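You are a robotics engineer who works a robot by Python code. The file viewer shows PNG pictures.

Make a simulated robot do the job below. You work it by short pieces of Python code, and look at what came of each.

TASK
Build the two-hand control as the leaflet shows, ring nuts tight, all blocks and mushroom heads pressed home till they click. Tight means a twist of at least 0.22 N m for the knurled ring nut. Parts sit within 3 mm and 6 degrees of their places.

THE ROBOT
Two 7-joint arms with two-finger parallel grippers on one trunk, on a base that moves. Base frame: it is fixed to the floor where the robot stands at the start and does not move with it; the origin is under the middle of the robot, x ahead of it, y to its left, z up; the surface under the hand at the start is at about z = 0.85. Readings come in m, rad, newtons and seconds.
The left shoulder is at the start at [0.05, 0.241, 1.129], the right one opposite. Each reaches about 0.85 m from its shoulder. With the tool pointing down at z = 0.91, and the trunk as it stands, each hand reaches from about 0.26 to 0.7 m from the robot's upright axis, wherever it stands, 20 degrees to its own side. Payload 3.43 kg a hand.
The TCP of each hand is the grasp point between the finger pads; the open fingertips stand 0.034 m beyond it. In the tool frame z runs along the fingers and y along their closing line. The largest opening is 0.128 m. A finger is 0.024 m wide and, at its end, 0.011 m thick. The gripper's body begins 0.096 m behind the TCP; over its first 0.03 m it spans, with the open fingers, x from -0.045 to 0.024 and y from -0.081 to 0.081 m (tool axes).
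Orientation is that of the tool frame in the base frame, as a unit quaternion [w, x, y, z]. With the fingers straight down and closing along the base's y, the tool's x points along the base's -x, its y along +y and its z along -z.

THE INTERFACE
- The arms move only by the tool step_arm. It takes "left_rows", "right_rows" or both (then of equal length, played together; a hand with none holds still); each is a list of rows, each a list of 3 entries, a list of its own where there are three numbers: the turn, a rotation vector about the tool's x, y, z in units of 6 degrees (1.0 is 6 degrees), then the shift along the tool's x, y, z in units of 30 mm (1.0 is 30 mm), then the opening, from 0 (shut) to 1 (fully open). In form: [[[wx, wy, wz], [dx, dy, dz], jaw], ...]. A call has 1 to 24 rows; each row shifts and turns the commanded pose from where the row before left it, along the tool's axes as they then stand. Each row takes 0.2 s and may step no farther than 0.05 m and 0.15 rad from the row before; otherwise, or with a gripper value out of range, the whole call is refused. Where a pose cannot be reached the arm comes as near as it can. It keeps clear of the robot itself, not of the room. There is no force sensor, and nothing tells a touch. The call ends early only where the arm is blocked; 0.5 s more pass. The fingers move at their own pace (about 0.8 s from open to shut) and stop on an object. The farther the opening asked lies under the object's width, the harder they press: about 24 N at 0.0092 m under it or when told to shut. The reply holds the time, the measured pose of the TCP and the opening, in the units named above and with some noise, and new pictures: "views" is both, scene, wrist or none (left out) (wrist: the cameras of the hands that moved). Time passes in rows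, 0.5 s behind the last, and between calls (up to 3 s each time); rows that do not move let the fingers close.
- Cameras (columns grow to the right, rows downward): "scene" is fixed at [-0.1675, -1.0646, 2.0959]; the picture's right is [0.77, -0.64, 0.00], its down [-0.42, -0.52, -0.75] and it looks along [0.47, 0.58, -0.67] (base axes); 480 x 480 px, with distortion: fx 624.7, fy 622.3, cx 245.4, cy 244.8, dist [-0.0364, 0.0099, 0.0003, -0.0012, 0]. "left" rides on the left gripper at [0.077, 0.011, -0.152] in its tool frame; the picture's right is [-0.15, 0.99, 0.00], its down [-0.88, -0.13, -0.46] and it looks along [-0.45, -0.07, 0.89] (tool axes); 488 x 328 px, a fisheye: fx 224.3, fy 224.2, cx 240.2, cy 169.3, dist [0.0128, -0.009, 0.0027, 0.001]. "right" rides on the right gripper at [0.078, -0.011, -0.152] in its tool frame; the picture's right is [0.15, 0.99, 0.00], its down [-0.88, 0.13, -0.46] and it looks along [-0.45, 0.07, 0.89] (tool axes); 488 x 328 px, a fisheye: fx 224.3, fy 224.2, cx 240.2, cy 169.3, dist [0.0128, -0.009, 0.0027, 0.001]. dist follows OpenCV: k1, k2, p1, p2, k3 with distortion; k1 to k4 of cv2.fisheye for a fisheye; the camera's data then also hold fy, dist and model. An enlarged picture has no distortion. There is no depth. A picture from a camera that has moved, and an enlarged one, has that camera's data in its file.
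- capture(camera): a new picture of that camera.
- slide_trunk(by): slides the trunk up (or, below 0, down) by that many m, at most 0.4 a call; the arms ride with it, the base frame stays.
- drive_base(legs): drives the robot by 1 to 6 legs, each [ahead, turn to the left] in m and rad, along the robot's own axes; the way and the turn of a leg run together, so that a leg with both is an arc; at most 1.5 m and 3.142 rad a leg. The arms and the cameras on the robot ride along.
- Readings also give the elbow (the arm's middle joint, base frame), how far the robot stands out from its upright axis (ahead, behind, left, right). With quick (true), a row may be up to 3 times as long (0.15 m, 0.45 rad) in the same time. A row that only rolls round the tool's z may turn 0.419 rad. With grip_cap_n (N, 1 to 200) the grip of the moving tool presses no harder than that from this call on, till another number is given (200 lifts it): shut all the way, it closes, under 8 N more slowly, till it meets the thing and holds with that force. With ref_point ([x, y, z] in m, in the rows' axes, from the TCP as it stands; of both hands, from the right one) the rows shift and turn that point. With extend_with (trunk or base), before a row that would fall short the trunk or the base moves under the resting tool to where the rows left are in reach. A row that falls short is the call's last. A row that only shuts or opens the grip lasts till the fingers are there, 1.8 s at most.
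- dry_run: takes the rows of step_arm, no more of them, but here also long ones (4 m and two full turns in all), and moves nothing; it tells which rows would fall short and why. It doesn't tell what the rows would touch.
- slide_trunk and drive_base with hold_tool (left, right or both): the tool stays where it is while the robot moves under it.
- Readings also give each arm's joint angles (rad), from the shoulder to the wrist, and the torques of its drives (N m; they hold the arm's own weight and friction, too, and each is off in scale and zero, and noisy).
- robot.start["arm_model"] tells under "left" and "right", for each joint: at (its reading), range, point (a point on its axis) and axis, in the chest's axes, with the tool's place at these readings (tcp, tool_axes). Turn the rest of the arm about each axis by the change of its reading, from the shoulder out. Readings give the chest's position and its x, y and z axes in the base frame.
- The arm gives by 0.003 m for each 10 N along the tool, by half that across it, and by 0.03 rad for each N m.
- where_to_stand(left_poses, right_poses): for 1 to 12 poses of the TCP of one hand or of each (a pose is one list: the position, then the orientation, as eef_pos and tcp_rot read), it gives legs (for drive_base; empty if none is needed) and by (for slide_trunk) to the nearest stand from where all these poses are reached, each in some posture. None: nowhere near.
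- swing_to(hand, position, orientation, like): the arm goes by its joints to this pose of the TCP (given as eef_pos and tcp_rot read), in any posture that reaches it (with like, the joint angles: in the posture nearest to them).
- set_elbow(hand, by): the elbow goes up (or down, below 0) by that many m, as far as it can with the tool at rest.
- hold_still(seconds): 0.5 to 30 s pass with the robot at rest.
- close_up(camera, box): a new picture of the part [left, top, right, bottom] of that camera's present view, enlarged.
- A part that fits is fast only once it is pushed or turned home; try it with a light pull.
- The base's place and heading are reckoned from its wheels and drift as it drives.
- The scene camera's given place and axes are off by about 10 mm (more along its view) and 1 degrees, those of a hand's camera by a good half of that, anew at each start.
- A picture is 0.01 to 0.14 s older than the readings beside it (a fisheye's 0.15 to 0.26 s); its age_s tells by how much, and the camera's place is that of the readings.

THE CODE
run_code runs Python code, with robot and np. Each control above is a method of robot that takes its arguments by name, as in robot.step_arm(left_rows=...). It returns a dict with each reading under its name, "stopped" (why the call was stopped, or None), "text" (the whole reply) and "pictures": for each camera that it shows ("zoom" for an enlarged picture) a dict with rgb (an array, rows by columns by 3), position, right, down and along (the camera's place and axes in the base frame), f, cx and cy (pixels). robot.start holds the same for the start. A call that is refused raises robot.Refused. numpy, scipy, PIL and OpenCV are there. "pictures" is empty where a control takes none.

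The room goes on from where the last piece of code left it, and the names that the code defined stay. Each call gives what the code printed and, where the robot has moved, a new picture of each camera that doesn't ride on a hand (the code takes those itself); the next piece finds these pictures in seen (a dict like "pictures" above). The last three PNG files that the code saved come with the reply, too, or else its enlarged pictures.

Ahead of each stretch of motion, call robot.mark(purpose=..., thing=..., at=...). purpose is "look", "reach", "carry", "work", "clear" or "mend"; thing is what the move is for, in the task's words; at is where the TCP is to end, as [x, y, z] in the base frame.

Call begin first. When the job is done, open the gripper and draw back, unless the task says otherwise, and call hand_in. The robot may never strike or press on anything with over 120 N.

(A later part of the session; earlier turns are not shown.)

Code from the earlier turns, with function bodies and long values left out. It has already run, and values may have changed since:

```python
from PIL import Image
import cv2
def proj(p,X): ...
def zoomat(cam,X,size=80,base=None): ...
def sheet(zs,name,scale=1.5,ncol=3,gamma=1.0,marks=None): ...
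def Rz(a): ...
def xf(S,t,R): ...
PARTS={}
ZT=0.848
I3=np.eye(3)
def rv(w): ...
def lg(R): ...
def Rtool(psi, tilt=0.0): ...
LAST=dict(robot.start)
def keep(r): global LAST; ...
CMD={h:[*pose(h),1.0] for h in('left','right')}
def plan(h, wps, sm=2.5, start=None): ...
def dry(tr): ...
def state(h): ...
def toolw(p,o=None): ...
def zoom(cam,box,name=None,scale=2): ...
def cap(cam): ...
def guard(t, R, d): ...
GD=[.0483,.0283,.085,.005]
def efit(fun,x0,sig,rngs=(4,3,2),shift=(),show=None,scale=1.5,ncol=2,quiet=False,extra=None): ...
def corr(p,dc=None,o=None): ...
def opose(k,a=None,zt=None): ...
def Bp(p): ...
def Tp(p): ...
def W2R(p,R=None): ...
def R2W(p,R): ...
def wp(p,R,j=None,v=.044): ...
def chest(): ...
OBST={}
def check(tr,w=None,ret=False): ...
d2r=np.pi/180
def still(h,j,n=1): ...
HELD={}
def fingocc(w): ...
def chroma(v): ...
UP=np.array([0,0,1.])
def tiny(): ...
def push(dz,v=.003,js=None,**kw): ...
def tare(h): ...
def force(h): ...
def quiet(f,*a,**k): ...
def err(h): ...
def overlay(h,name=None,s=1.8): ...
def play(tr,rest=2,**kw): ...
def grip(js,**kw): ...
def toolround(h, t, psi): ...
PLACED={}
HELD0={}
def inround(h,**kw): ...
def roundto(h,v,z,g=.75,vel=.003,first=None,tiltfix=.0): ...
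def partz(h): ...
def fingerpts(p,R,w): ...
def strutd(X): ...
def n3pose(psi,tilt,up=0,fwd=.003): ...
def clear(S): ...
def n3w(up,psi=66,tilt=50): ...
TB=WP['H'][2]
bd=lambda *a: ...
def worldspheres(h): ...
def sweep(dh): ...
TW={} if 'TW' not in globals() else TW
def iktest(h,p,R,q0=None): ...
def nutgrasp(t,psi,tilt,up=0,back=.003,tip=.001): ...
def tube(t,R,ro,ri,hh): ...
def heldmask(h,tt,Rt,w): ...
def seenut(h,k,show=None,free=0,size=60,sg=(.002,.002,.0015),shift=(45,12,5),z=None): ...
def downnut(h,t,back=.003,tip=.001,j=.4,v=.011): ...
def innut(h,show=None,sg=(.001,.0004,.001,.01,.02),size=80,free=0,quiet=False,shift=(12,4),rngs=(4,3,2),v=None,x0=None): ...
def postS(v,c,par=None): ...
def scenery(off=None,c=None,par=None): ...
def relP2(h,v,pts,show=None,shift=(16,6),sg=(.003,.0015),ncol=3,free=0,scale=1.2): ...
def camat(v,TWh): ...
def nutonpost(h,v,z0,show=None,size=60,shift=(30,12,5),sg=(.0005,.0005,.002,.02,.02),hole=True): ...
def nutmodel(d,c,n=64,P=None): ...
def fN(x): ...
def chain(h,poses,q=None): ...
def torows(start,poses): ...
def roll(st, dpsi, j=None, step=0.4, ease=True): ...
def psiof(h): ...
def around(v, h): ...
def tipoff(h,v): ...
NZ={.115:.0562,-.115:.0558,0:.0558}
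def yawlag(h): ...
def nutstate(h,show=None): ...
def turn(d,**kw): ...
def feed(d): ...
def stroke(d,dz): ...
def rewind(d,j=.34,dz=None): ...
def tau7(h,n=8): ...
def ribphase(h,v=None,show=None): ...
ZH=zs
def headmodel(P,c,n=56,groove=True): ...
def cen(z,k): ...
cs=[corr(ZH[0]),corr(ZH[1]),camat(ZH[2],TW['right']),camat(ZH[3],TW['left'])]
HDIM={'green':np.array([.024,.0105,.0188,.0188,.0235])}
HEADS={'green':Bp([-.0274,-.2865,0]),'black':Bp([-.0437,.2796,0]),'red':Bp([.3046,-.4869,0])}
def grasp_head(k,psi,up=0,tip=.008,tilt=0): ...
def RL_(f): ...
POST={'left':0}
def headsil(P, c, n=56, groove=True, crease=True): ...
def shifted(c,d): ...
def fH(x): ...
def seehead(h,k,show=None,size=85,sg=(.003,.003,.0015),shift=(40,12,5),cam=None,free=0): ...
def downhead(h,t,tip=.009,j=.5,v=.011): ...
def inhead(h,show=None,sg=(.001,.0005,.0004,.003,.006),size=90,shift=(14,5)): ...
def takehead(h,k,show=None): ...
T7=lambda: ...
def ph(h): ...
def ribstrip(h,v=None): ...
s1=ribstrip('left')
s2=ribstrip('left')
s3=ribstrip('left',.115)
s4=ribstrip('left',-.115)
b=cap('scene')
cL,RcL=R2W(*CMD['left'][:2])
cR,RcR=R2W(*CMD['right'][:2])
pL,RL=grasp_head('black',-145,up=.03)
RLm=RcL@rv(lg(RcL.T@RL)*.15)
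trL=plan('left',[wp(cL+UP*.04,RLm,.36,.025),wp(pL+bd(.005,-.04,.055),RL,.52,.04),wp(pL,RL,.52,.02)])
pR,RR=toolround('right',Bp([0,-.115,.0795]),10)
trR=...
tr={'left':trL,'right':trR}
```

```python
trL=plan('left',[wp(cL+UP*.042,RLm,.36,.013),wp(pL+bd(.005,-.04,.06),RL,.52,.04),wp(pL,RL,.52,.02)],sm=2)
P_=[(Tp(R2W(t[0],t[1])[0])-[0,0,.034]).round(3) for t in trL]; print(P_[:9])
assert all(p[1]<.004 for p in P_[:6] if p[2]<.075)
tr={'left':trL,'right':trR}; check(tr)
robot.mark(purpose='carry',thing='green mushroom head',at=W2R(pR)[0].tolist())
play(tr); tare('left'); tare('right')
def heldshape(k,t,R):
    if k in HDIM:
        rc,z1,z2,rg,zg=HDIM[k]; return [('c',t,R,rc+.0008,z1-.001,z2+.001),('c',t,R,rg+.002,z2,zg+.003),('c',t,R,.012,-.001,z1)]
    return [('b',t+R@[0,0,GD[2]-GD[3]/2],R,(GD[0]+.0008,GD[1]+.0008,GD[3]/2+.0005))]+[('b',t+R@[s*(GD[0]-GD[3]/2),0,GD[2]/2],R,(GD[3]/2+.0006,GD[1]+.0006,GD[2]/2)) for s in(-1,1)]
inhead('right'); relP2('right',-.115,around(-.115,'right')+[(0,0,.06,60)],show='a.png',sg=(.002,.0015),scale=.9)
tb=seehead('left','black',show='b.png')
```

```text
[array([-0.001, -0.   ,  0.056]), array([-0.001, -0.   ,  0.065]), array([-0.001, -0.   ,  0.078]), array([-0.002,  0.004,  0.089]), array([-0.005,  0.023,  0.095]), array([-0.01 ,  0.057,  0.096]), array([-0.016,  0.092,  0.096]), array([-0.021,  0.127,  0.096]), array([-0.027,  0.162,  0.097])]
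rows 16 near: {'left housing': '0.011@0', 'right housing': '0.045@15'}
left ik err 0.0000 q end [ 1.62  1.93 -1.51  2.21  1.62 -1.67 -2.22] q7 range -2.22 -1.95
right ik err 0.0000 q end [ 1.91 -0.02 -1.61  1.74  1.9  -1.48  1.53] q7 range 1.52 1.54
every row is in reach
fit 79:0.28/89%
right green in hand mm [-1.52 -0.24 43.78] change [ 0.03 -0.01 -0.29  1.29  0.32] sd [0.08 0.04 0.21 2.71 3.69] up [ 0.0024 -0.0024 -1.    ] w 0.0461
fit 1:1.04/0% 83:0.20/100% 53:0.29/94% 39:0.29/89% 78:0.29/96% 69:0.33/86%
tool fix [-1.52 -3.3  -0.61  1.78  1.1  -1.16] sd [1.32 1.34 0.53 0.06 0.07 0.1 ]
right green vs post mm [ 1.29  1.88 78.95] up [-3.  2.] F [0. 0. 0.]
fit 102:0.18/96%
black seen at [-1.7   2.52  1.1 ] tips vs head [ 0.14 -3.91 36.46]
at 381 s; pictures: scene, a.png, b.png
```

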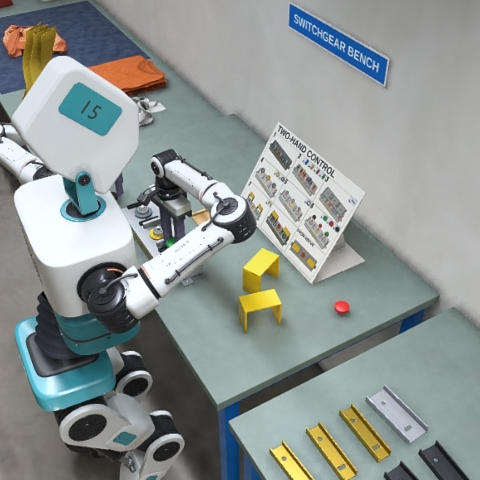

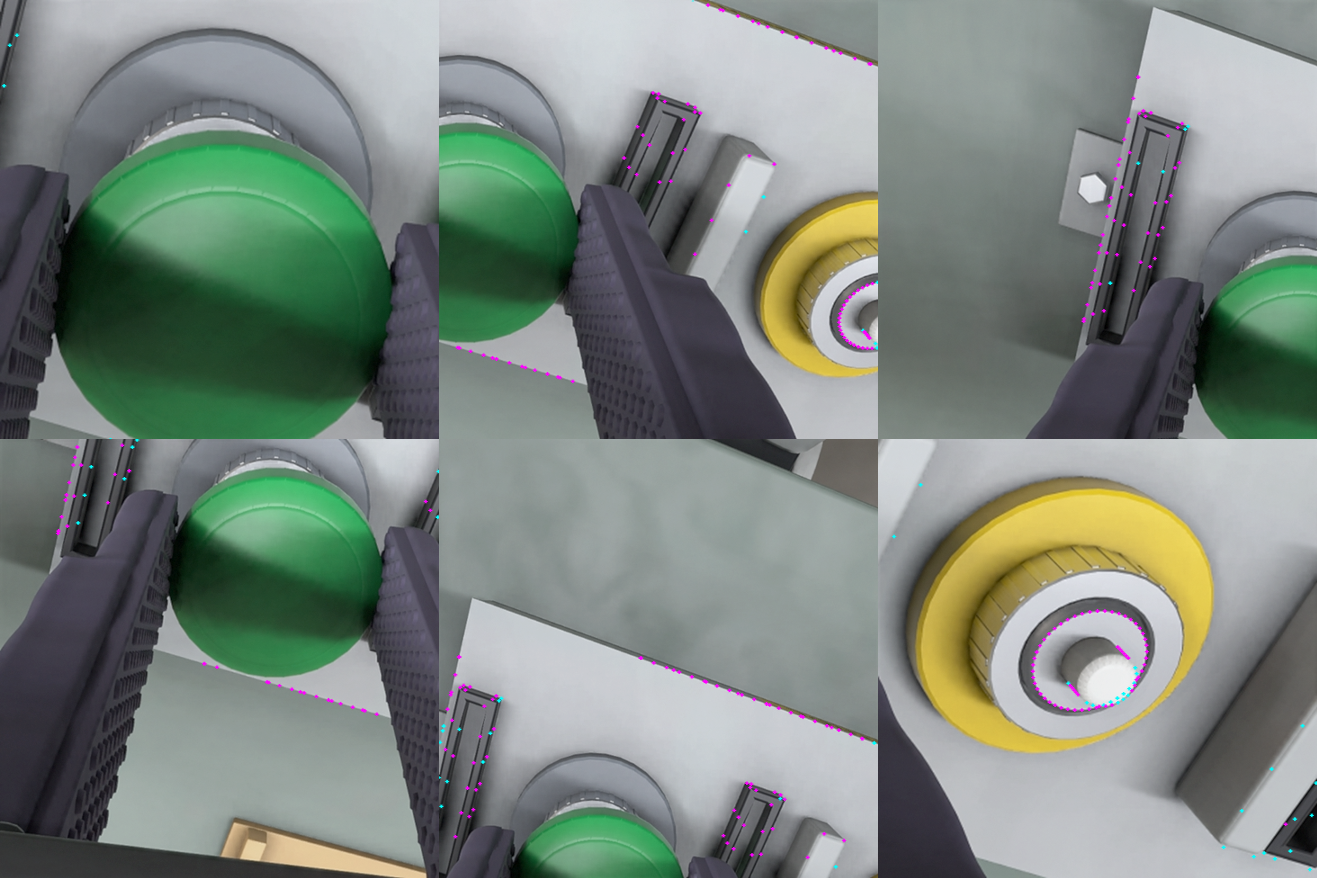

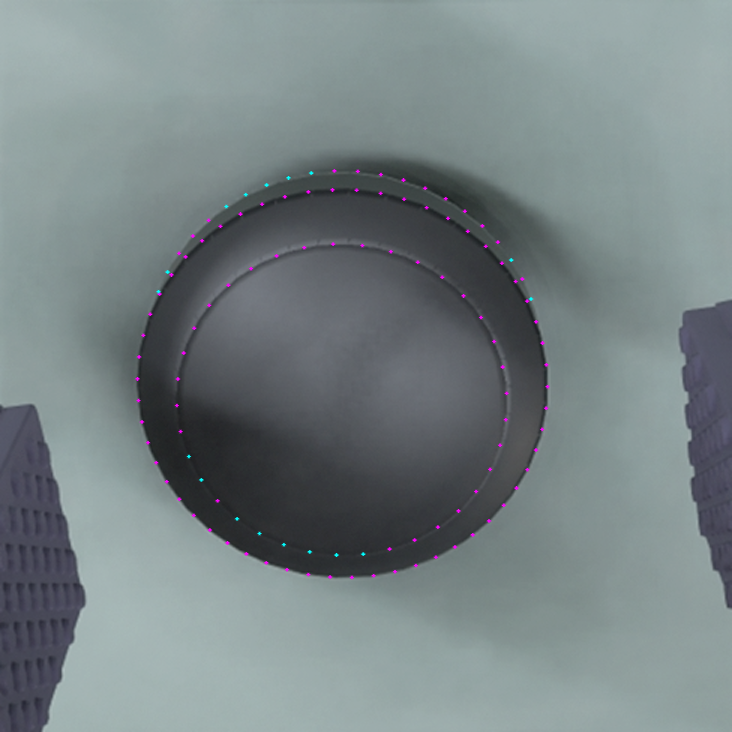

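```python
HELD['right'][1]=np.array([-.0017,-.0002,.0444]); HEADS['black']=np.r_[tb[:2],ZT]
robot.mark(purpose='reach',thing='black mushroom head',at=W2R(grasp_head('black',-145,tip=.009)[0])[0].tolist())
play({'right':roundto('right',-.115,.0750,g=.65,vel=.002),'left':downhead('left',tb,tip=.008,v=.009)})
RV=lambda v,h:around(v,h)[1:]+[(0,0,.06,60)]
relP2('right',-.115,RV(-.115,'right'),show='a.png',sg=(.002,.0015),scale=.9); tb=seehead('left','black',show='b.png'); print(force('left'))
```

```text
fit 73:0.21/98% 49:0.37/91% 39:0.27/92% 77:0.26/93% 67:0.37/95%
tool fix [-2.32 -3.01 -0.17  2.25  0.63 -1.86] sd [1.3  1.33 0.53 0.06 0.07 0.1 ]
right green vs post mm [ 0.5   0.42 75.2 ] up [-3.  3.] F [ 0.2  0.3 -0.5]
fit 98:0.24/97%
black seen at [-0.2 -0.2  0.9] tips vs head [0.9  0.74 8.17]
[ 0.0766 -0.076   0.9588]
at 383 s; pictures: scene, a.png, b.png
```

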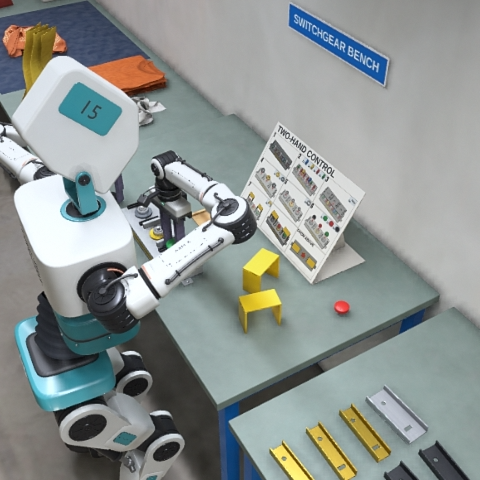

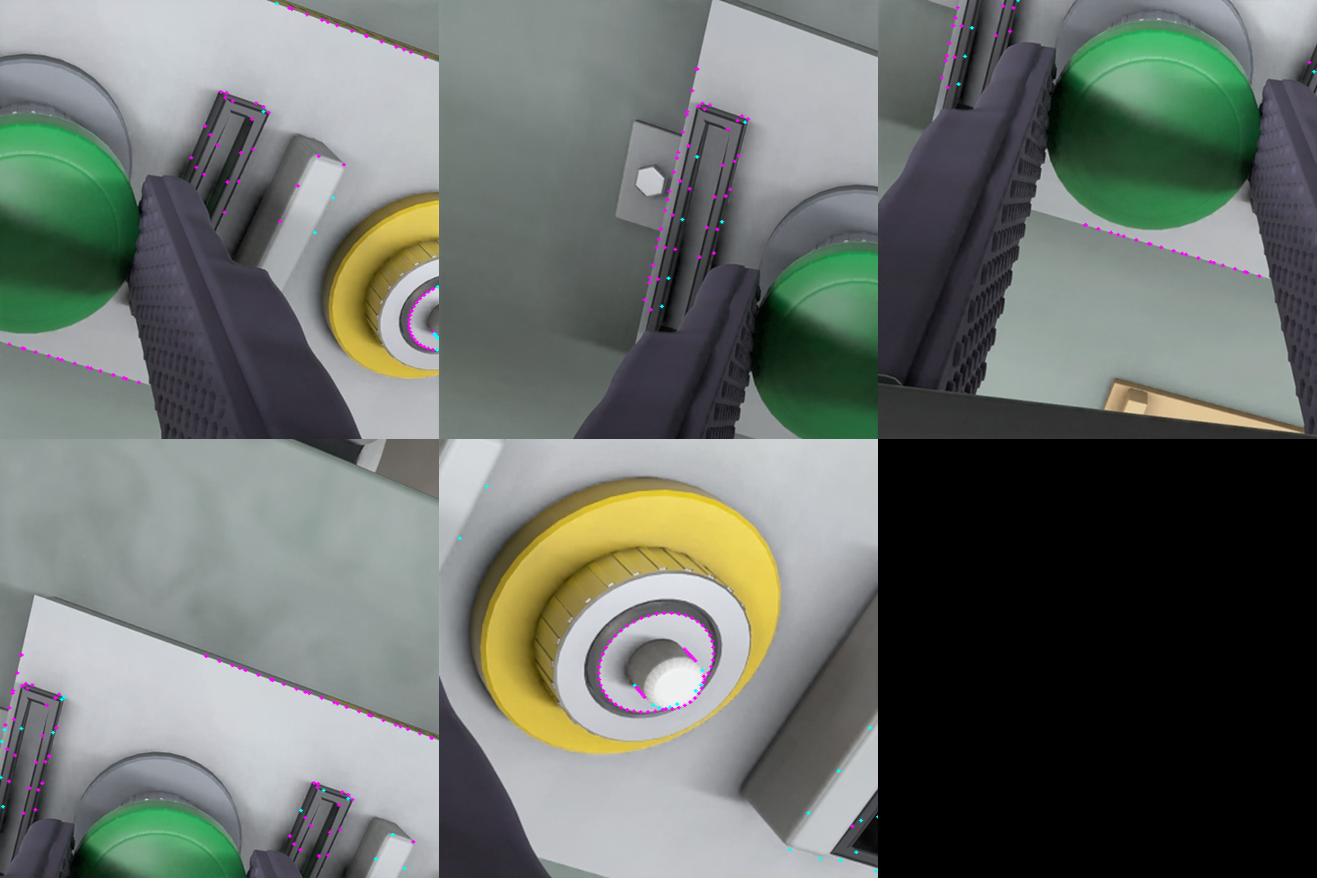

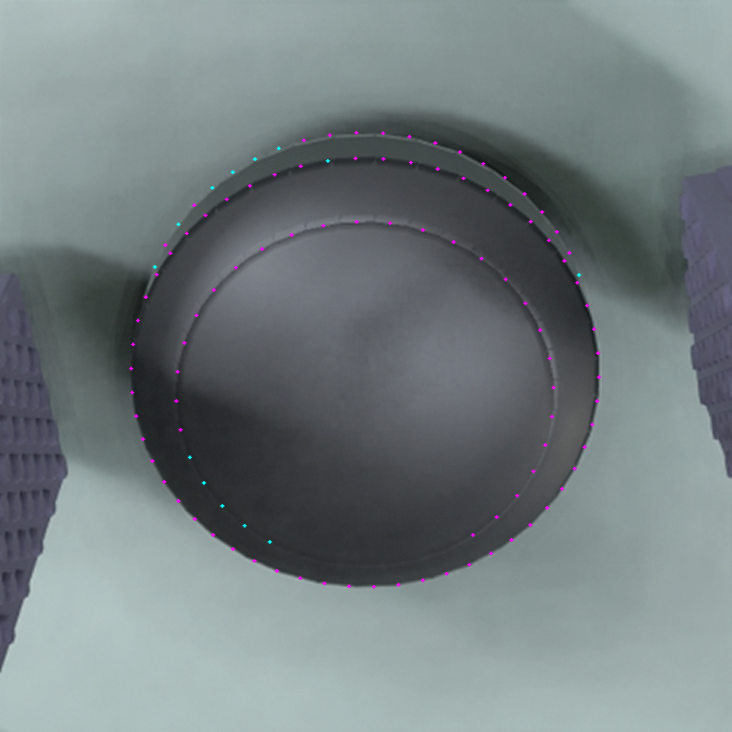

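```python
robot.mark(purpose='carry',thing='green mushroom head',at=(CMD['right'][0]-UP*.011).tolist())
c=R2W(*CMD['right'][:2])[0]; tare('right')
play({'right':plan('right',[wp(c+bd(-.00025,-.0002,-.0015),None,None,.0012),wp(c+bd(-.00025,-.0002,-.0058),None,None,.0015)],sm=1),'left':still('left',0,5)},grip_cap_n=200)
print(force('right'),partz('right')); inhead('right'); relP2('right',-.115,RV(-.115,'right'),sg=(.002,.0015)); state('right')
takehead('left','black','b.png'); state('left')
```

```text
[0.2549 2.1276 0.808 ] [  -2.6848 -115.989    68.4717]
fit 83:0.26/98%
right green in hand mm [-1.59 -0.21 43.91] change [ 0.12  0.   -0.49  0.71 -0.88] sd [0.08 0.04 0.2  2.68 3.59] up [ 0.0033 -0.0016 -1.    ] w 0.0461
fit 65:0.27/96% 47:0.36/93% 32:0.25/93% 72:0.25/93% 65:0.41/96%
tool fix [-2.17 -4.24  0.79  2.67  0.29  0.25] sd [1.3  1.33 0.53 0.05 0.06 0.11]
right green vs post mm [-0.18 -0.3  69.22] up [-5. -0.] F [0.3 2.1 0.8]
right p [0.5114 0.0654 0.9638] err mm [-1.55  0.54 -1.57] rot mrad [ 3.5 -0.4 -2.3] w 0.0461 q [ 1.89 -0.02 -1.62  1.77  1.88 -1.46  1.55] tau [11.23  3.21  5.8  -1.09  0.2  -0.46 -0.07]
fit 90:0.26/97%
black seen at [-0.23 -0.13  0.88] tips vs head [0.89 0.74 8.1 ]
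bench by reading 0.878493563078786
fit 90:0.24/97%
left black in hand mm [-1.14  0.15 42.03] change [ 0.01  0.03 -0.07 -0.61 -1.24] sd [0.09 0.03 0.19 2.58 3.64] up [-0.0013 -0.0026 -1.    ] w 0.0464
left p [0.5344 0.4655 0.8939] err mm [-0.9  -0.64 -0.56] rot mrad [0.6 3.2 0.6] w 0.0464 q [ 1.55  1.96 -1.56  2.22  1.57 -1.57 -2.23] tau [ 1.71  0.28  5.53  0.1  -0.07 -0.05 -0.06]
at 385 s; pictures: scene, b.png
```

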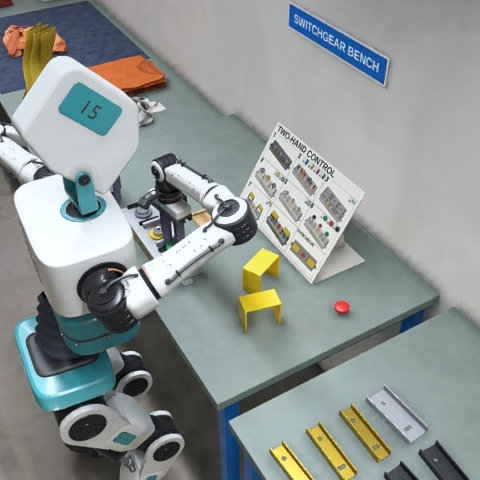

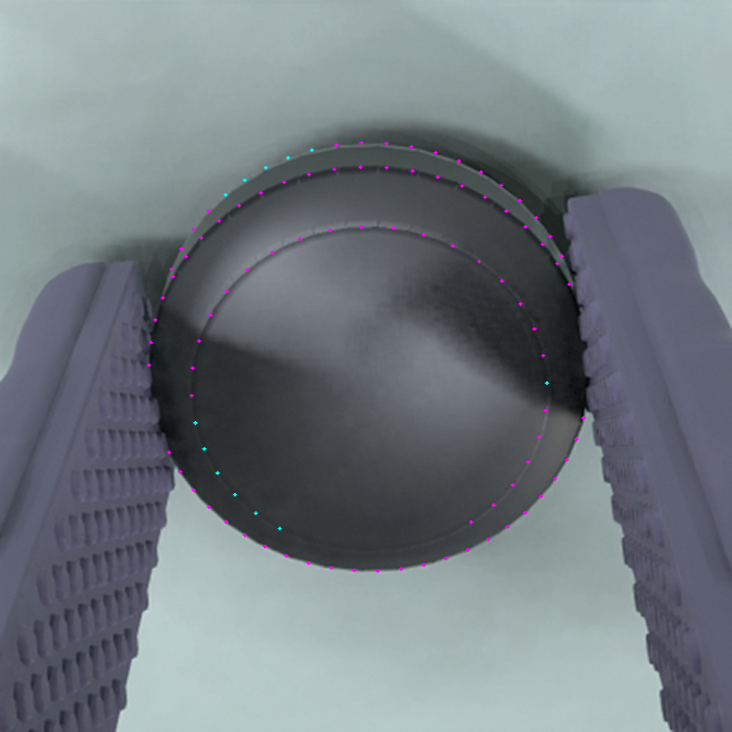

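```python
cL,RcL=R2W(*CMD['left'][:2]); HELD['left'][2]=HELD0['left'][2].copy(); HELD['left'][1]=np.array([-.0013,.0001,.0425])
pL,RL=toolround('left',Bp([0,.115,.0795]),-150)
trL=plan('left',[wp(cL+UP*.04,None,None,.025),wp(pL+bd(-.03,.125,.02),RL,None,.035),wp(pL+bd(-.003,.012,.018),RL,None,.035),wp(pL,RL,None,.012)])
trR=plan('right',[(CMD['right'][0]-UP*.0045,None,None,.001)],sm=1); tr={'left':trL,'right':trR}; check(tr)
robot.mark(purpose='work',thing='green mushroom head',at=(CMD['right'][0]-UP*.006).tolist())
def headstate(h,v,show=None):
    quiet(inhead,h); quiet(relP2,h,v,RV(v,h),sg=(.002,.0015),show=show,scale=.9); k,t0,R0=HELD[h]; tt,Rt=TW[h]; d=Tp(tt+Rt@t0)-[0,v,0]
    print(h,k,'vs post',(d*1e3).round(2),'in hand',(t0*1e3).round(2),'up',((Rt@R0)[:,2]@Rz(TB)*1e3).round(0)[:2],'F',force(h).round(1),'cmd z %.2f'%((R2W(*CMD[h][:2])[0][2]+(CMD[h][1]@t0)[2]-ZT)*1e3),'err z %.2f'%(err(h)[2]*1e3)); return d
tare('right'); play(tr); tare('left'); headstate('right',-.115); headstate('left',.115,'a.png')
```

```text
rows 12 near: {'left housing': '0.043@11', 'right housing': '0.031@5'}
left ik err 0.0000 q end [ 1.63  1.39 -1.32  2.34  1.8  -1.79 -1.61] q7 range -2.23 -1.61
right ik err 0.0000 q end [ 1.89 -0.02 -1.63  1.77  1.87 -1.46  1.55] q7 range 1.54 1.55
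every row is in reach
right green vs post [-0.31 -0.37 66.1 ] in hand [-1.53 -0.24 43.85] up [-4.  0.] F [0.5 0.8 0.7] cmd z 66.10 err z 0.78
left black vs post [ 1.04  1.09 78.93] in hand [-1.16  0.15 42.04] up [4. 0.] F [0. 0. 0.] cmd z 79.96 err z -0.91
at 388 s; pictures: scene, a.png
```

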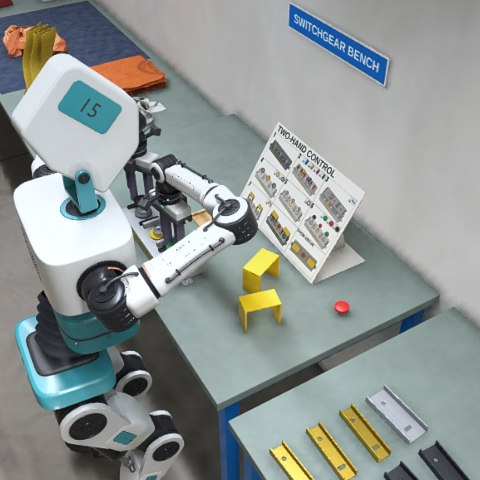

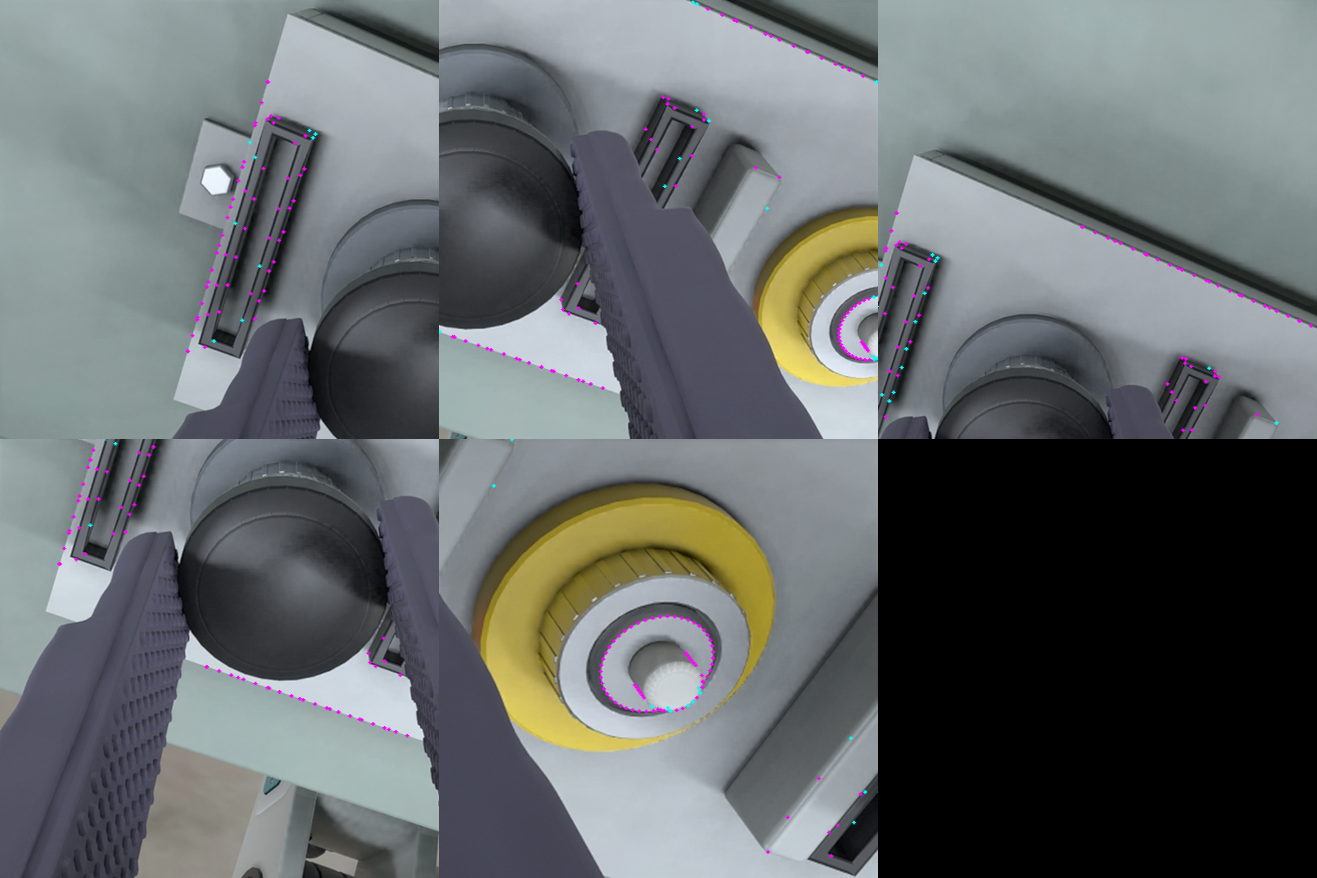

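```python
HELD['left'][1]=np.array([-.0013,.0001,.0425])
play({'right':plan('right',[(CMD['right'][0]-UP*.003,None,None,.001)],sm=1),'left':roundto('left',.115,.0748,g=.6,vel=.0015)})
headstate('right',-.115); headstate('left',.115); tiny()
```

```text
right green vs post [-0.33 -0.33 65.97] in hand [-1.5  -0.27 43.81] up [-4.  3.] F [ 0.  -1.6  7.4] cmd z 63.14 err z 3.00
left black vs post [ 0.23 -0.69 75.71] in hand [-1.23  0.13 42.14] up [3. 1.] F [-0.1 -0.2  0.7] cmd z 76.19 err z -2.18
at 389 s; pictures: scene, t.png
```

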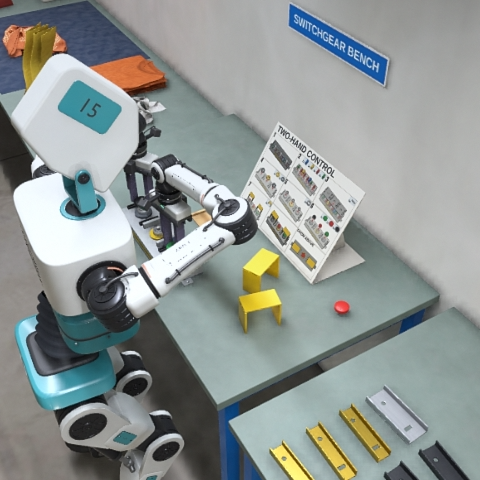

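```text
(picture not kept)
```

```python
c=R2W(*CMD['left'][:2])[0]; tare('left')
play({'right':plan('right',[(CMD['right'][0]-UP*.0035,None,None,.001)],sm=1),'left':plan('left',[wp(c+bd(-.0001,.0003,-.0015),None,None,.0012),wp(c+bd(-.0001,.0003,-.0065),None,None,.0015)],sm=1)})
headstate('right',-.115); headstate('left',.115); tiny()
```

```text
right green vs post [-0.24  0.07 65.  ] in hand [-1.49 -0.28 43.75] up [-6. -2.] F [ 0.3 -1.3 14.5] cmd z 59.70 err z 5.61
left black vs post [ 0.19  0.11 71.84] in hand [-1.16  0.15 42.01] up [-1. -1.] F [2.  0.6 2.8] cmd z 69.81 err z -1.25
at 391 s; pictures: scene, t.png
```

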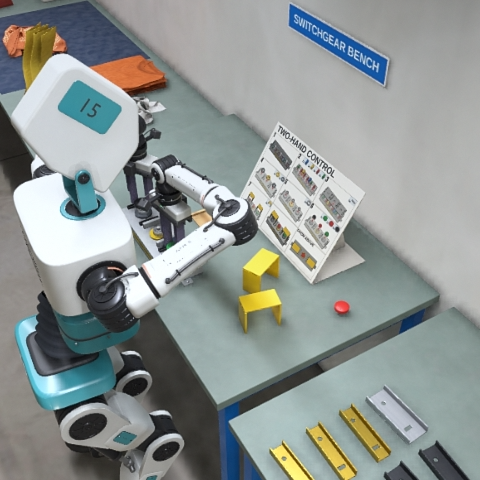

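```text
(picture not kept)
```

```python
c=R2W(*CMD['left'][:2])[0]
play({'right':plan('right',[(CMD['right'][0]-UP*.003,None,None,.001)],sm=1),'left':plan('left',[wp(c+bd(.0005,.0001,-.0015),None,None,.0006)],sm=1)})
headstate('right',-.115); headstate('left',.115); tiny()
```

```text
right green vs post [-0.24  0.06 64.99] in hand [-1.48 -0.29 43.71] up [-6. -1.] F [-1.9 -2.  21. ] cmd z 56.73 err z 8.58
left black vs post [ 0.26  0.11 68.77] in hand [-1.11  0.15 41.95] up [-3. -4.] F [4.  2.5 2.1] cmd z 68.38 err z -0.99
at 392 s; pictures: scene, t.png
```

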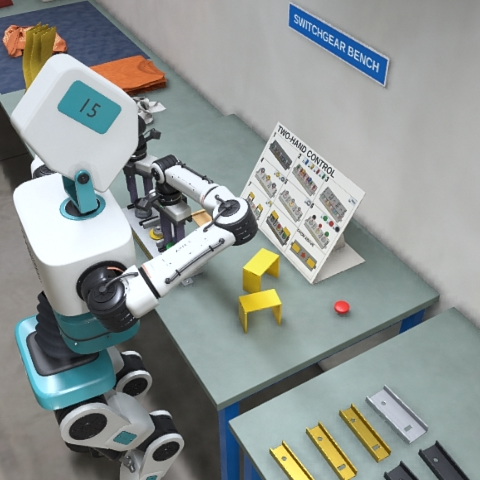

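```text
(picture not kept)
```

```python
c=R2W(*CMD['left'][:2])[0]
robot.mark(purpose='work',thing='black mushroom head',at=(CMD['left'][0]-UP*.004).tolist())
play({'right':plan('right',[(CMD['right'][0]+UP*.0078,None,None,.002)],sm=1),'left':plan('left',[wp(c+bd(-.0003,0,-.0105),None,None,.002)],sm=1)})
dG=headstate('right',-.115); dB=headstate('left',.115); tiny()
```

```text
right green vs post [-0.25  0.03 65.02] in hand [-1.48 -0.3  43.7 ] up [-6. -1.] F [ 2.2 -0.9  2.8] cmd z 64.55 err z 0.79
left black vs post [ 0.74  0.37 65.53] in hand [-1.16  0.13 41.89] up [ 2. -0.] F [-0.7  5.  23.3] cmd z 57.93 err z 8.96
at 394 s; pictures: scene, t.png
```

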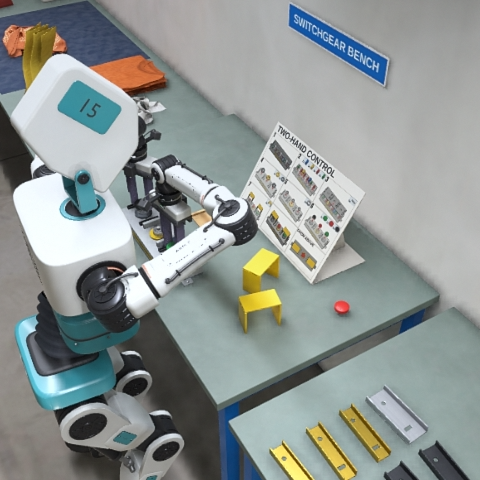

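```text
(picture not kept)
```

```python
push({'left':.0078},v=.002); dB=headstate('left',.115); z0={h:HELD[h][1][2] for h in('left','right')}
robot.mark(purpose='work',thing='mushroom heads',at=(CMD['left'][0]+UP*.003).tolist())
grip({'left':0,'right':0},grip_cap_n=1)
push({'right':.0026,'left':.0026+max(0,force('left')[2]-2.5)/2500},v=.001)
def inheadz(h):
    quiet(inhead,h,sg=(.0006,.0005,.002,.003,.006))
for h,v in(('right',-.115),('left',.115)): inheadz(h); headstate(h,v); print('slid',(HELD[h][1][2]-z0[h])*1e3,LAST[h+'_grip_width'])
tiny()
```

```text
left black vs post [ 0.7   0.36 65.54] in hand [-1.19  0.14 41.91] up [4. 0.] F [2. 3. 4.] cmd z 65.72 err z 1.12
right green vs post [-0.24 -0.05 65.13] in hand [-1.54 -0.26 43.45] up [-7.  8.] F [-0.2 -1.9 -3.7] cmd z 67.40 err z -1.42
slid -0.24396367301447036 0.0468
left black vs post [ 0.58  0.34 65.35] in hand [-0.78  0.14 42.54] up [6. 2.] F [-2.6  1.  -1.4] cmd z 68.16 err z -3.67
slid 0.6381307115775268 0.0472
at 398 s; pictures: scene, t.png
```

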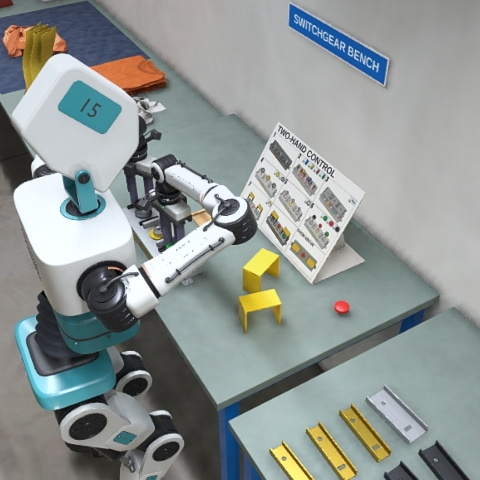

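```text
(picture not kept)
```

```python
def fR(x):
    P=HDIM['red']+x[:5]; t=HEADS['red']+[x[5],x[6],0]; return [(ZH[1],cs[1],xf(headsil(P,cs[1]['position']-t),t,I3),[])]
HDIM['red']=np.array([.020,.0117,.0215,.0155,.0255])
x=efit(fR,np.zeros(7),[.001,0,.002,.001,.002,.003,.003],shift=(14,6),rngs=(8,6,4,3,2),show='a.png'); HDIM['red']+=x[:5]; HEADS['red']=HEADS['red']+[x[5],x[6],0]; print(HDIM['red']*1e3,Tp(HEADS['red']))
o,Rb=chest()
def headgrasp(t,psi,tilt,up=0,back=.006,tip=.0065):
    R=Rtool(TB+psi*d2r,tilt*d2r); hd=Rz(TB+psi*d2r)[:,0]; corner=np.array([t[0],t[1],t[2]+tip])-hd*back
    return corner-R@np.array([.012,0,.034+up]),R
def dryto(h,poses):
    tr={h:plan(h,[wp(p,R) for p,R in poses])}; return chain(h,poses),dry(tr)
for tl in(10,15,20,25):
    print(tl,dryto('right',[headgrasp(Bp([0,-.1,.08]),60,tl),headgrasp(Bp([0,0,.056]),92,tl)]))
def guardgrasp(k,psi0,up=0,tip=.04):
    t,R=opose(k); a=np.arctan2(R[1,0],R[0,0])+np.pi/2; a=a+np.pi*np.round((TB+psi0*d2r-a)/np.pi); return t+UP*(tip+.034+up),Rtool(a)
print(dryto('left',[(Bp([.15,0,.2]),Rtool(TB-100*d2r)),guardgrasp('guard1',-65,up=.07),guardgrasp('guard1',-65)]))
print([ (k,Tp(opose(k)[0]),np.degrees(PARTS[k][2]-TB)) for k in('guard1','guard2')])
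```

```text
fit 88:0.19/95%
[19.97   11.7    19.4981 15.3732 23.2348] [ 0.3053 -0.4863  0.    ]
10 ((array([ 1.73, -0.25, -1.55,  1.49,  1.71, -1.39,  0.1 ]), np.float64(0.0)), 'every row is in reach')
15 ((array([ 1.72, -0.18, -1.55,  1.58,  1.68, -1.3 ,  0.12]), np.float64(0.0)), 'every row is in reach')
20 ((array([ 1.71, -0.11, -1.56,  1.67,  1.66, -1.2 ,  0.14]), np.float64(0.0)), 'every row is in reach')
25 ((array([ 1.7 , -0.03, -1.58,  1.75,  1.63, -1.1 ,  0.15]), np.float64(0.0)), 'every row is in reach')
((array([ 1.6 , -0.13, -1.51,  1.04,  1.57, -1.63,  0.07]), np.float64(0.0)), 'every row is in reach')
[('guard1', array([ 0.1747, -0.2877,  0.    ]), np.float64(24.936049354935495)), ('guard2', array([ 0.0968, -0.4085,  0.    ]), np.float64(-13.120201231930036))]
at 398 s; pictures: scene, a.png
```

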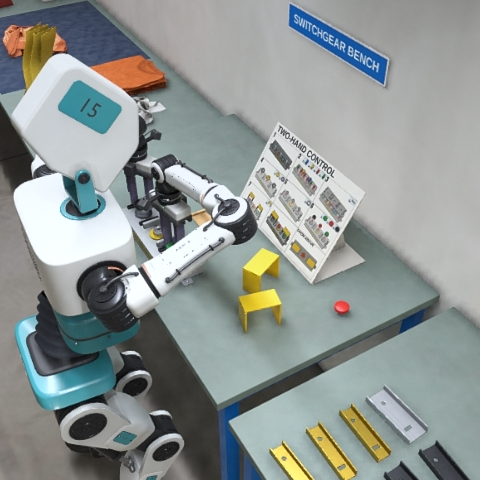

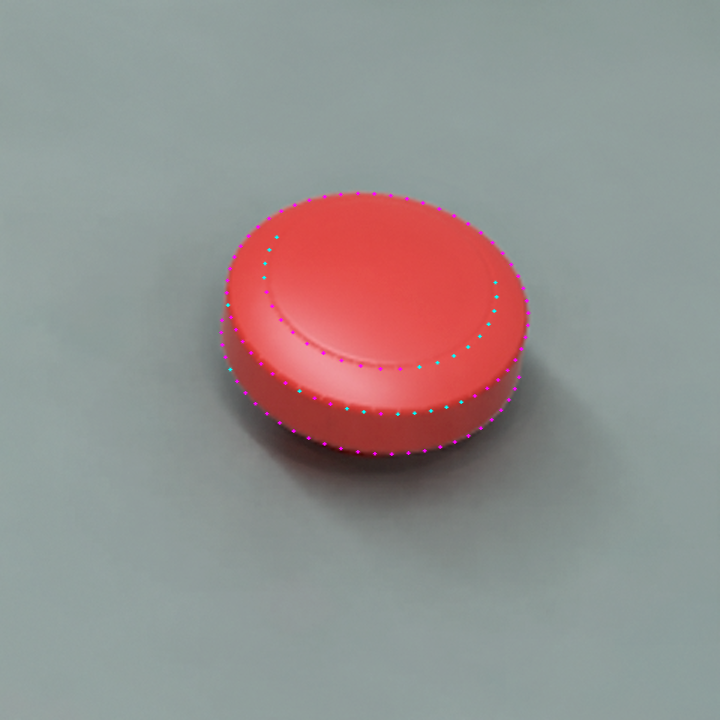

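```python
HDIM['red']=np.array([.02003,.0117,.0200,.0155,.0238])
PLACED[(.115,'head')]=PLACED[(-.115,'head')]=.0645
OBST['hL']=(Bp([0,.115,.07]),Rz(TB),np.array([.024,.024,.023])); OBST['hR']=(Bp([0,-.115,.07]),Rz(TB),np.array([.024,.024,.023]))
cL,RcL=R2W(*CMD['left'][:2]); cR,RcR=R2W(*CMD['right'][:2]); print(Tp(cL),Tp(cR))
pR,RR=headgrasp(HEADS['red'],15,16,up=.03); pL,RL=guardgrasp('guard1',-65,up=.058)
sL=[CMD['left'][0],CMD['left'][1],.5]; sR=[CMD['right'][0],CMD['right'][1],.5]
trR=plan('right',[wp(cR+UP*.048,None,.5,.016),wp(Bp([.08,-.25,.18]),Rtool(TB+12*d2r,5*d2r),.48),wp(pR+bd(-.03,.01,.10),RR,.46),wp(pR-RR[:,2]*.03,RR,.46,.035),wp(pR,RR,.46,.02)],start=sR,sm=2)
trL=plan('left',[wp(cL+UP*.048,RcL@rv([0,0,-.1]),.5,.014),wp(Bp([.13,.03,.175]),Rtool(TB-110*d2r),.65,.03),wp(pL+bd(0,.03,.025),RL,.92,.028),wp(pL,RL,.92,.015)],start=sL,sm=2)
tr={'left':trL,'right':trR}; print(len(trL),len(trR)); check(tr)
```

```text
[0.0008 0.1155 0.1107] [-0.0027 -0.1164  0.1108]
24 20
rows 24 near: {'left housing': '0.035@0', 'left guard1': '0.013@23', 'left hL': '-0.006@0', 'right housing': '0.036@0', 'right hR': '-0.002@0'}
left ik err 0.0000 q end [ 1.69 -0.14 -1.45  0.99  1.62 -1.72  0.05] q7 range -1.6 0.06
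right ik err 0.0000 q end [ 1.65  0.76 -1.66  1.3   1.57 -1.29  0.25] q7 range 0.25 1.54
every row is in reach
at 398 s; pictures: scene
```

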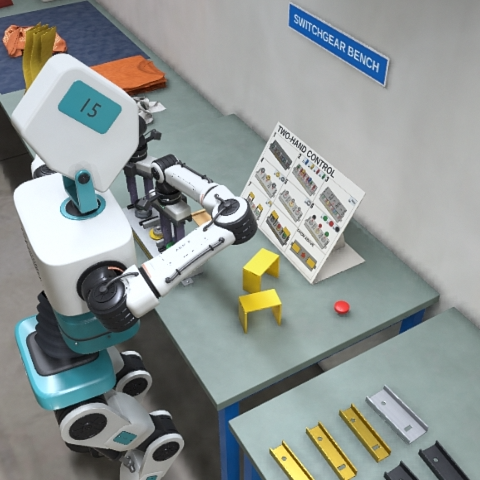

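```python
robot.mark(purpose='clear',thing='mushroom heads',at=W2R(cR+UP*.048)[0].tolist())
grip({'left':.5,'right':.5},grip_cap_n=200); HELD['left']=HELD['right']=None
robot.mark(purpose='reach',thing='red mushroom head',at=W2R(headgrasp(HEADS['red'],15,16)[0])[0].tolist())
play(tr); state('left'); state('right'); tare('left'); tare('right')
tr_=seehead('right','red',show='a.png',size=75)
Image.fromarray(overlay('left',s=2)).save('b.png')
b=cap('scene'); sheet([zoomat('scene',Bp([0,v,.07]),34,b) for v in(.115,0,-.115)],'c.png',1.2,3)
```

```text
left p [ 0.6625 -0.1324  0.9812] err mm [ 1.38 -0.12 -1.75] rot mrad [ 3.  -2.1  6.2] w 0.1175 q [ 1.74 -0.13 -1.54  1.01  1.7  -1.67  0.06] tau [14.69  1.76  5.12 -0.5  -0.02 -0.1  -0.06]
right p [ 0.7456 -0.3513  0.9249] err mm [-1.13 -1.04  2.65] rot mrad [-3.7  0.3 -5.1] w 0.059 q [ 1.65  0.75 -1.65  1.31  1.56 -1.29  0.27] tau [15.73 -0.01  6.45 -0.09 -0.09  0.3   0.  ]
fit 72:0.30/90%
red seen at [-0.81 -0.58 -0.08] tips vs head [-2.76 -1.51 41.37]
at 405 s; pictures: scene, a.png, b.png, c.png
```

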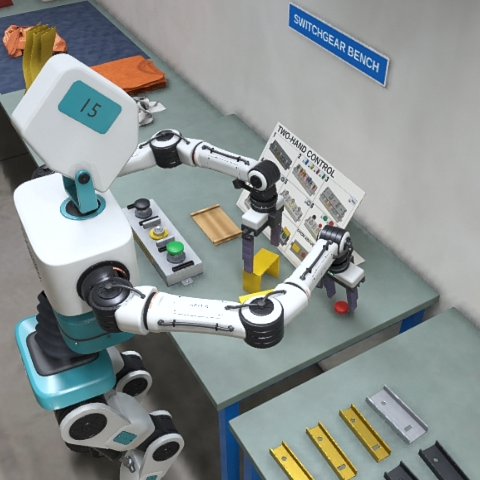

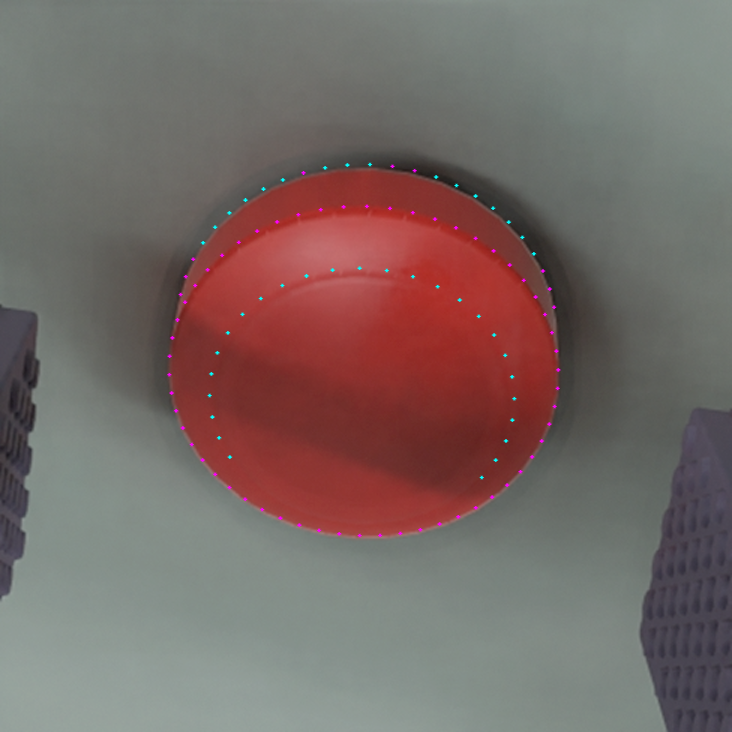

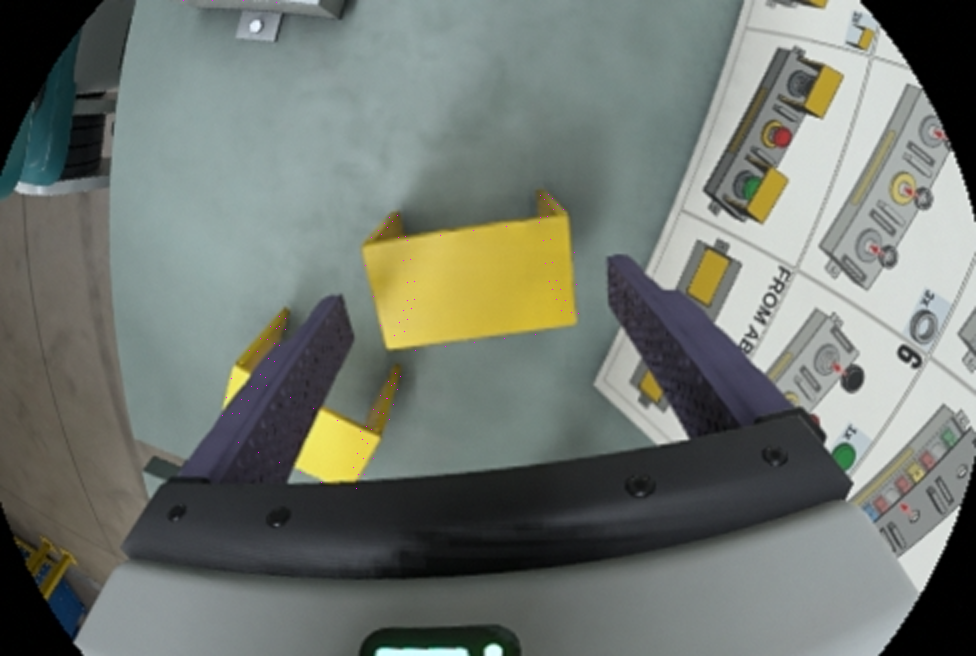

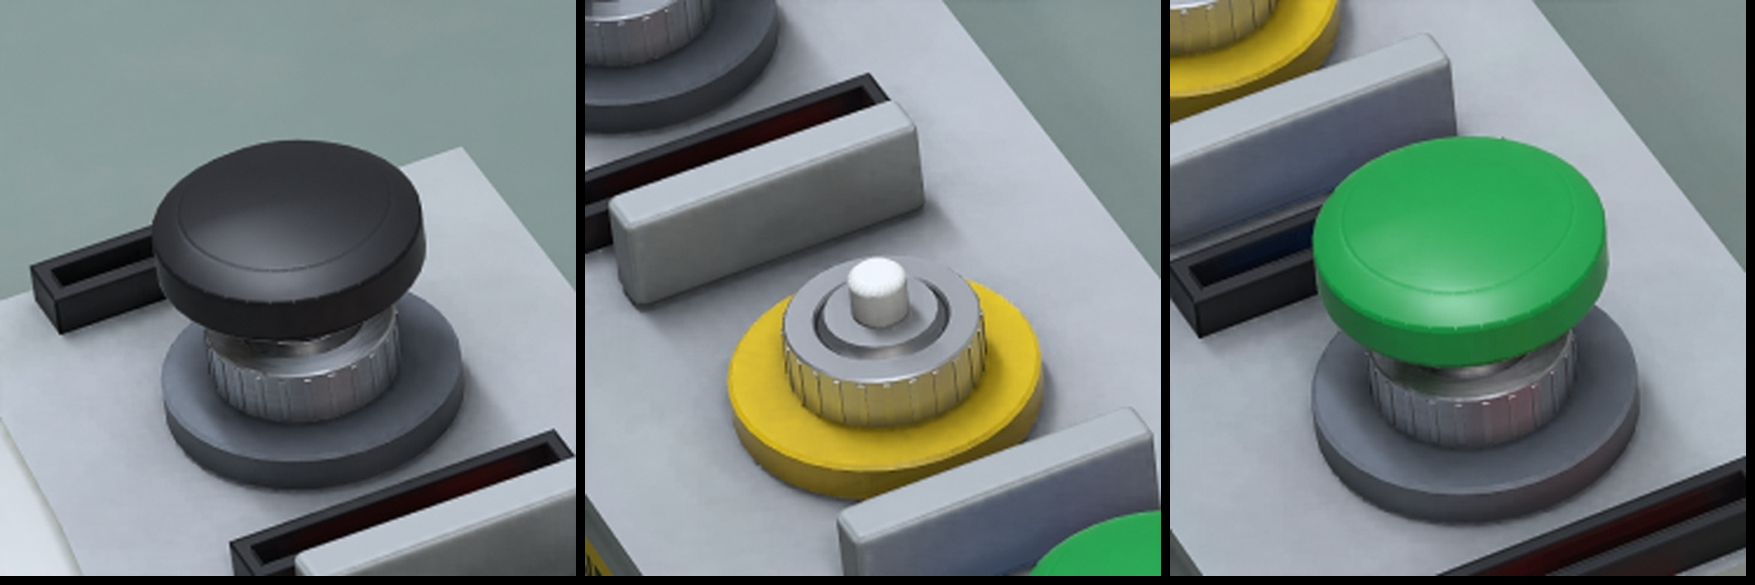

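```python
ZR2=seehead.v; GV=[(ZH[1],cs[1]),ZR2]
def fH(x):
    P=HDIM['red']+x[:5]; t=HEADS['red']+[x[5],x[6],0]
    return [(v,shifted(c,x[7+3*i:10+3*i]),xf(headsil(P,c['position']-t),t,I3),[]) for i,(v,c) in enumerate(GV)]
x=efit(fH,np.r_[0,0,0,-.0004,0,tr_[:2]-HEADS['red'][:2],np.zeros(6)],[.00005,.001,.001,.001,.001]+[.002]*2+[.0015]*3+[.0007]*3,shift=(10,5),rngs=(8,6,4,3,2),show='a.png',ncol=2,scale=1.2); print((HDIM['red']+x[:5])*1e3,x[5:]*1e3)
HDIM['red']=HDIM['red']+x[:5]; HEADS['red']=HEADS['red']+[x[5],x[6],0]
def gviews(h,t,R,size=90):
    b=cap(h); return [chroma(zoomat(h,t+R@[s*.035,0,.06],size,b)) for s in(-1,1)]
def seeguard(h,k,show=None,free=0,size=100):
    t0,R0=opose(k); vs=gviews(h,t0,R0,size); tw,Rw=toolw(vs[0]); fo=[('b',tw+Rw@a[1],Rw,np.array(a[3])+.0008) for a in fingocc(vs[0]['w'])]; cs_=[corr(v) for v in vs]
    def f(x):
        S,occ=guard(t0+x[:3],Rz(x[3])@R0,np.array(GD)+x[4:]); return [(v,c,S,occ+fo) for v,c in zip(vs,cs_)]
    x=efit(f,np.zeros(8),[.003,.003,.0015,.03]+[free*.0005]*4,shift=(24,8),show=show); t,R=t0+x[:3],Rz(x[3])@R0
    print(k,'seen',(x*1e3).round(2),'sd',(efit.sd*1e3).round(2),'in tool',(Rw.T@(t-tw)*1e3).round(1),'yaw vs closing line mrad %.1f'%(np.arcsin(R[:,0]@Rw[:,0])*1e3)); return t,R
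tG,RG=seeguard('left','guard1',show='b.png',free=1)
b=cap('left'); sheet([zoom('left',[340,10,440,110]),zoom('left',[380,130,488,238]),zoomat('scene',Bp([.39,-.15,.16]),110)],'c.png',1.2,3)
```

```text
fit 86:0.23/94% 83:0.22/92%
[20.0171 12.3082 19.9148 15.2295 23.5827] [-0.8769 -0.4061 -0.4623 -0.0879 -0.0642  0.0986  0.0154 -0.1358]
fit 38:0.11/100% 34:0.48/100%
guard1 seen [-0.59  1.05 -0.86  8.21 -0.35 -0.05 -0.08  0.03] sd [0.07 0.39 1.12 2.05 0.26 0.16 0.44 0.12] in tool [  1.4  -1.9 131.1] yaw vs closing line mrad 2.0
at 405 s; pictures: a.png, b.png, c.png
```

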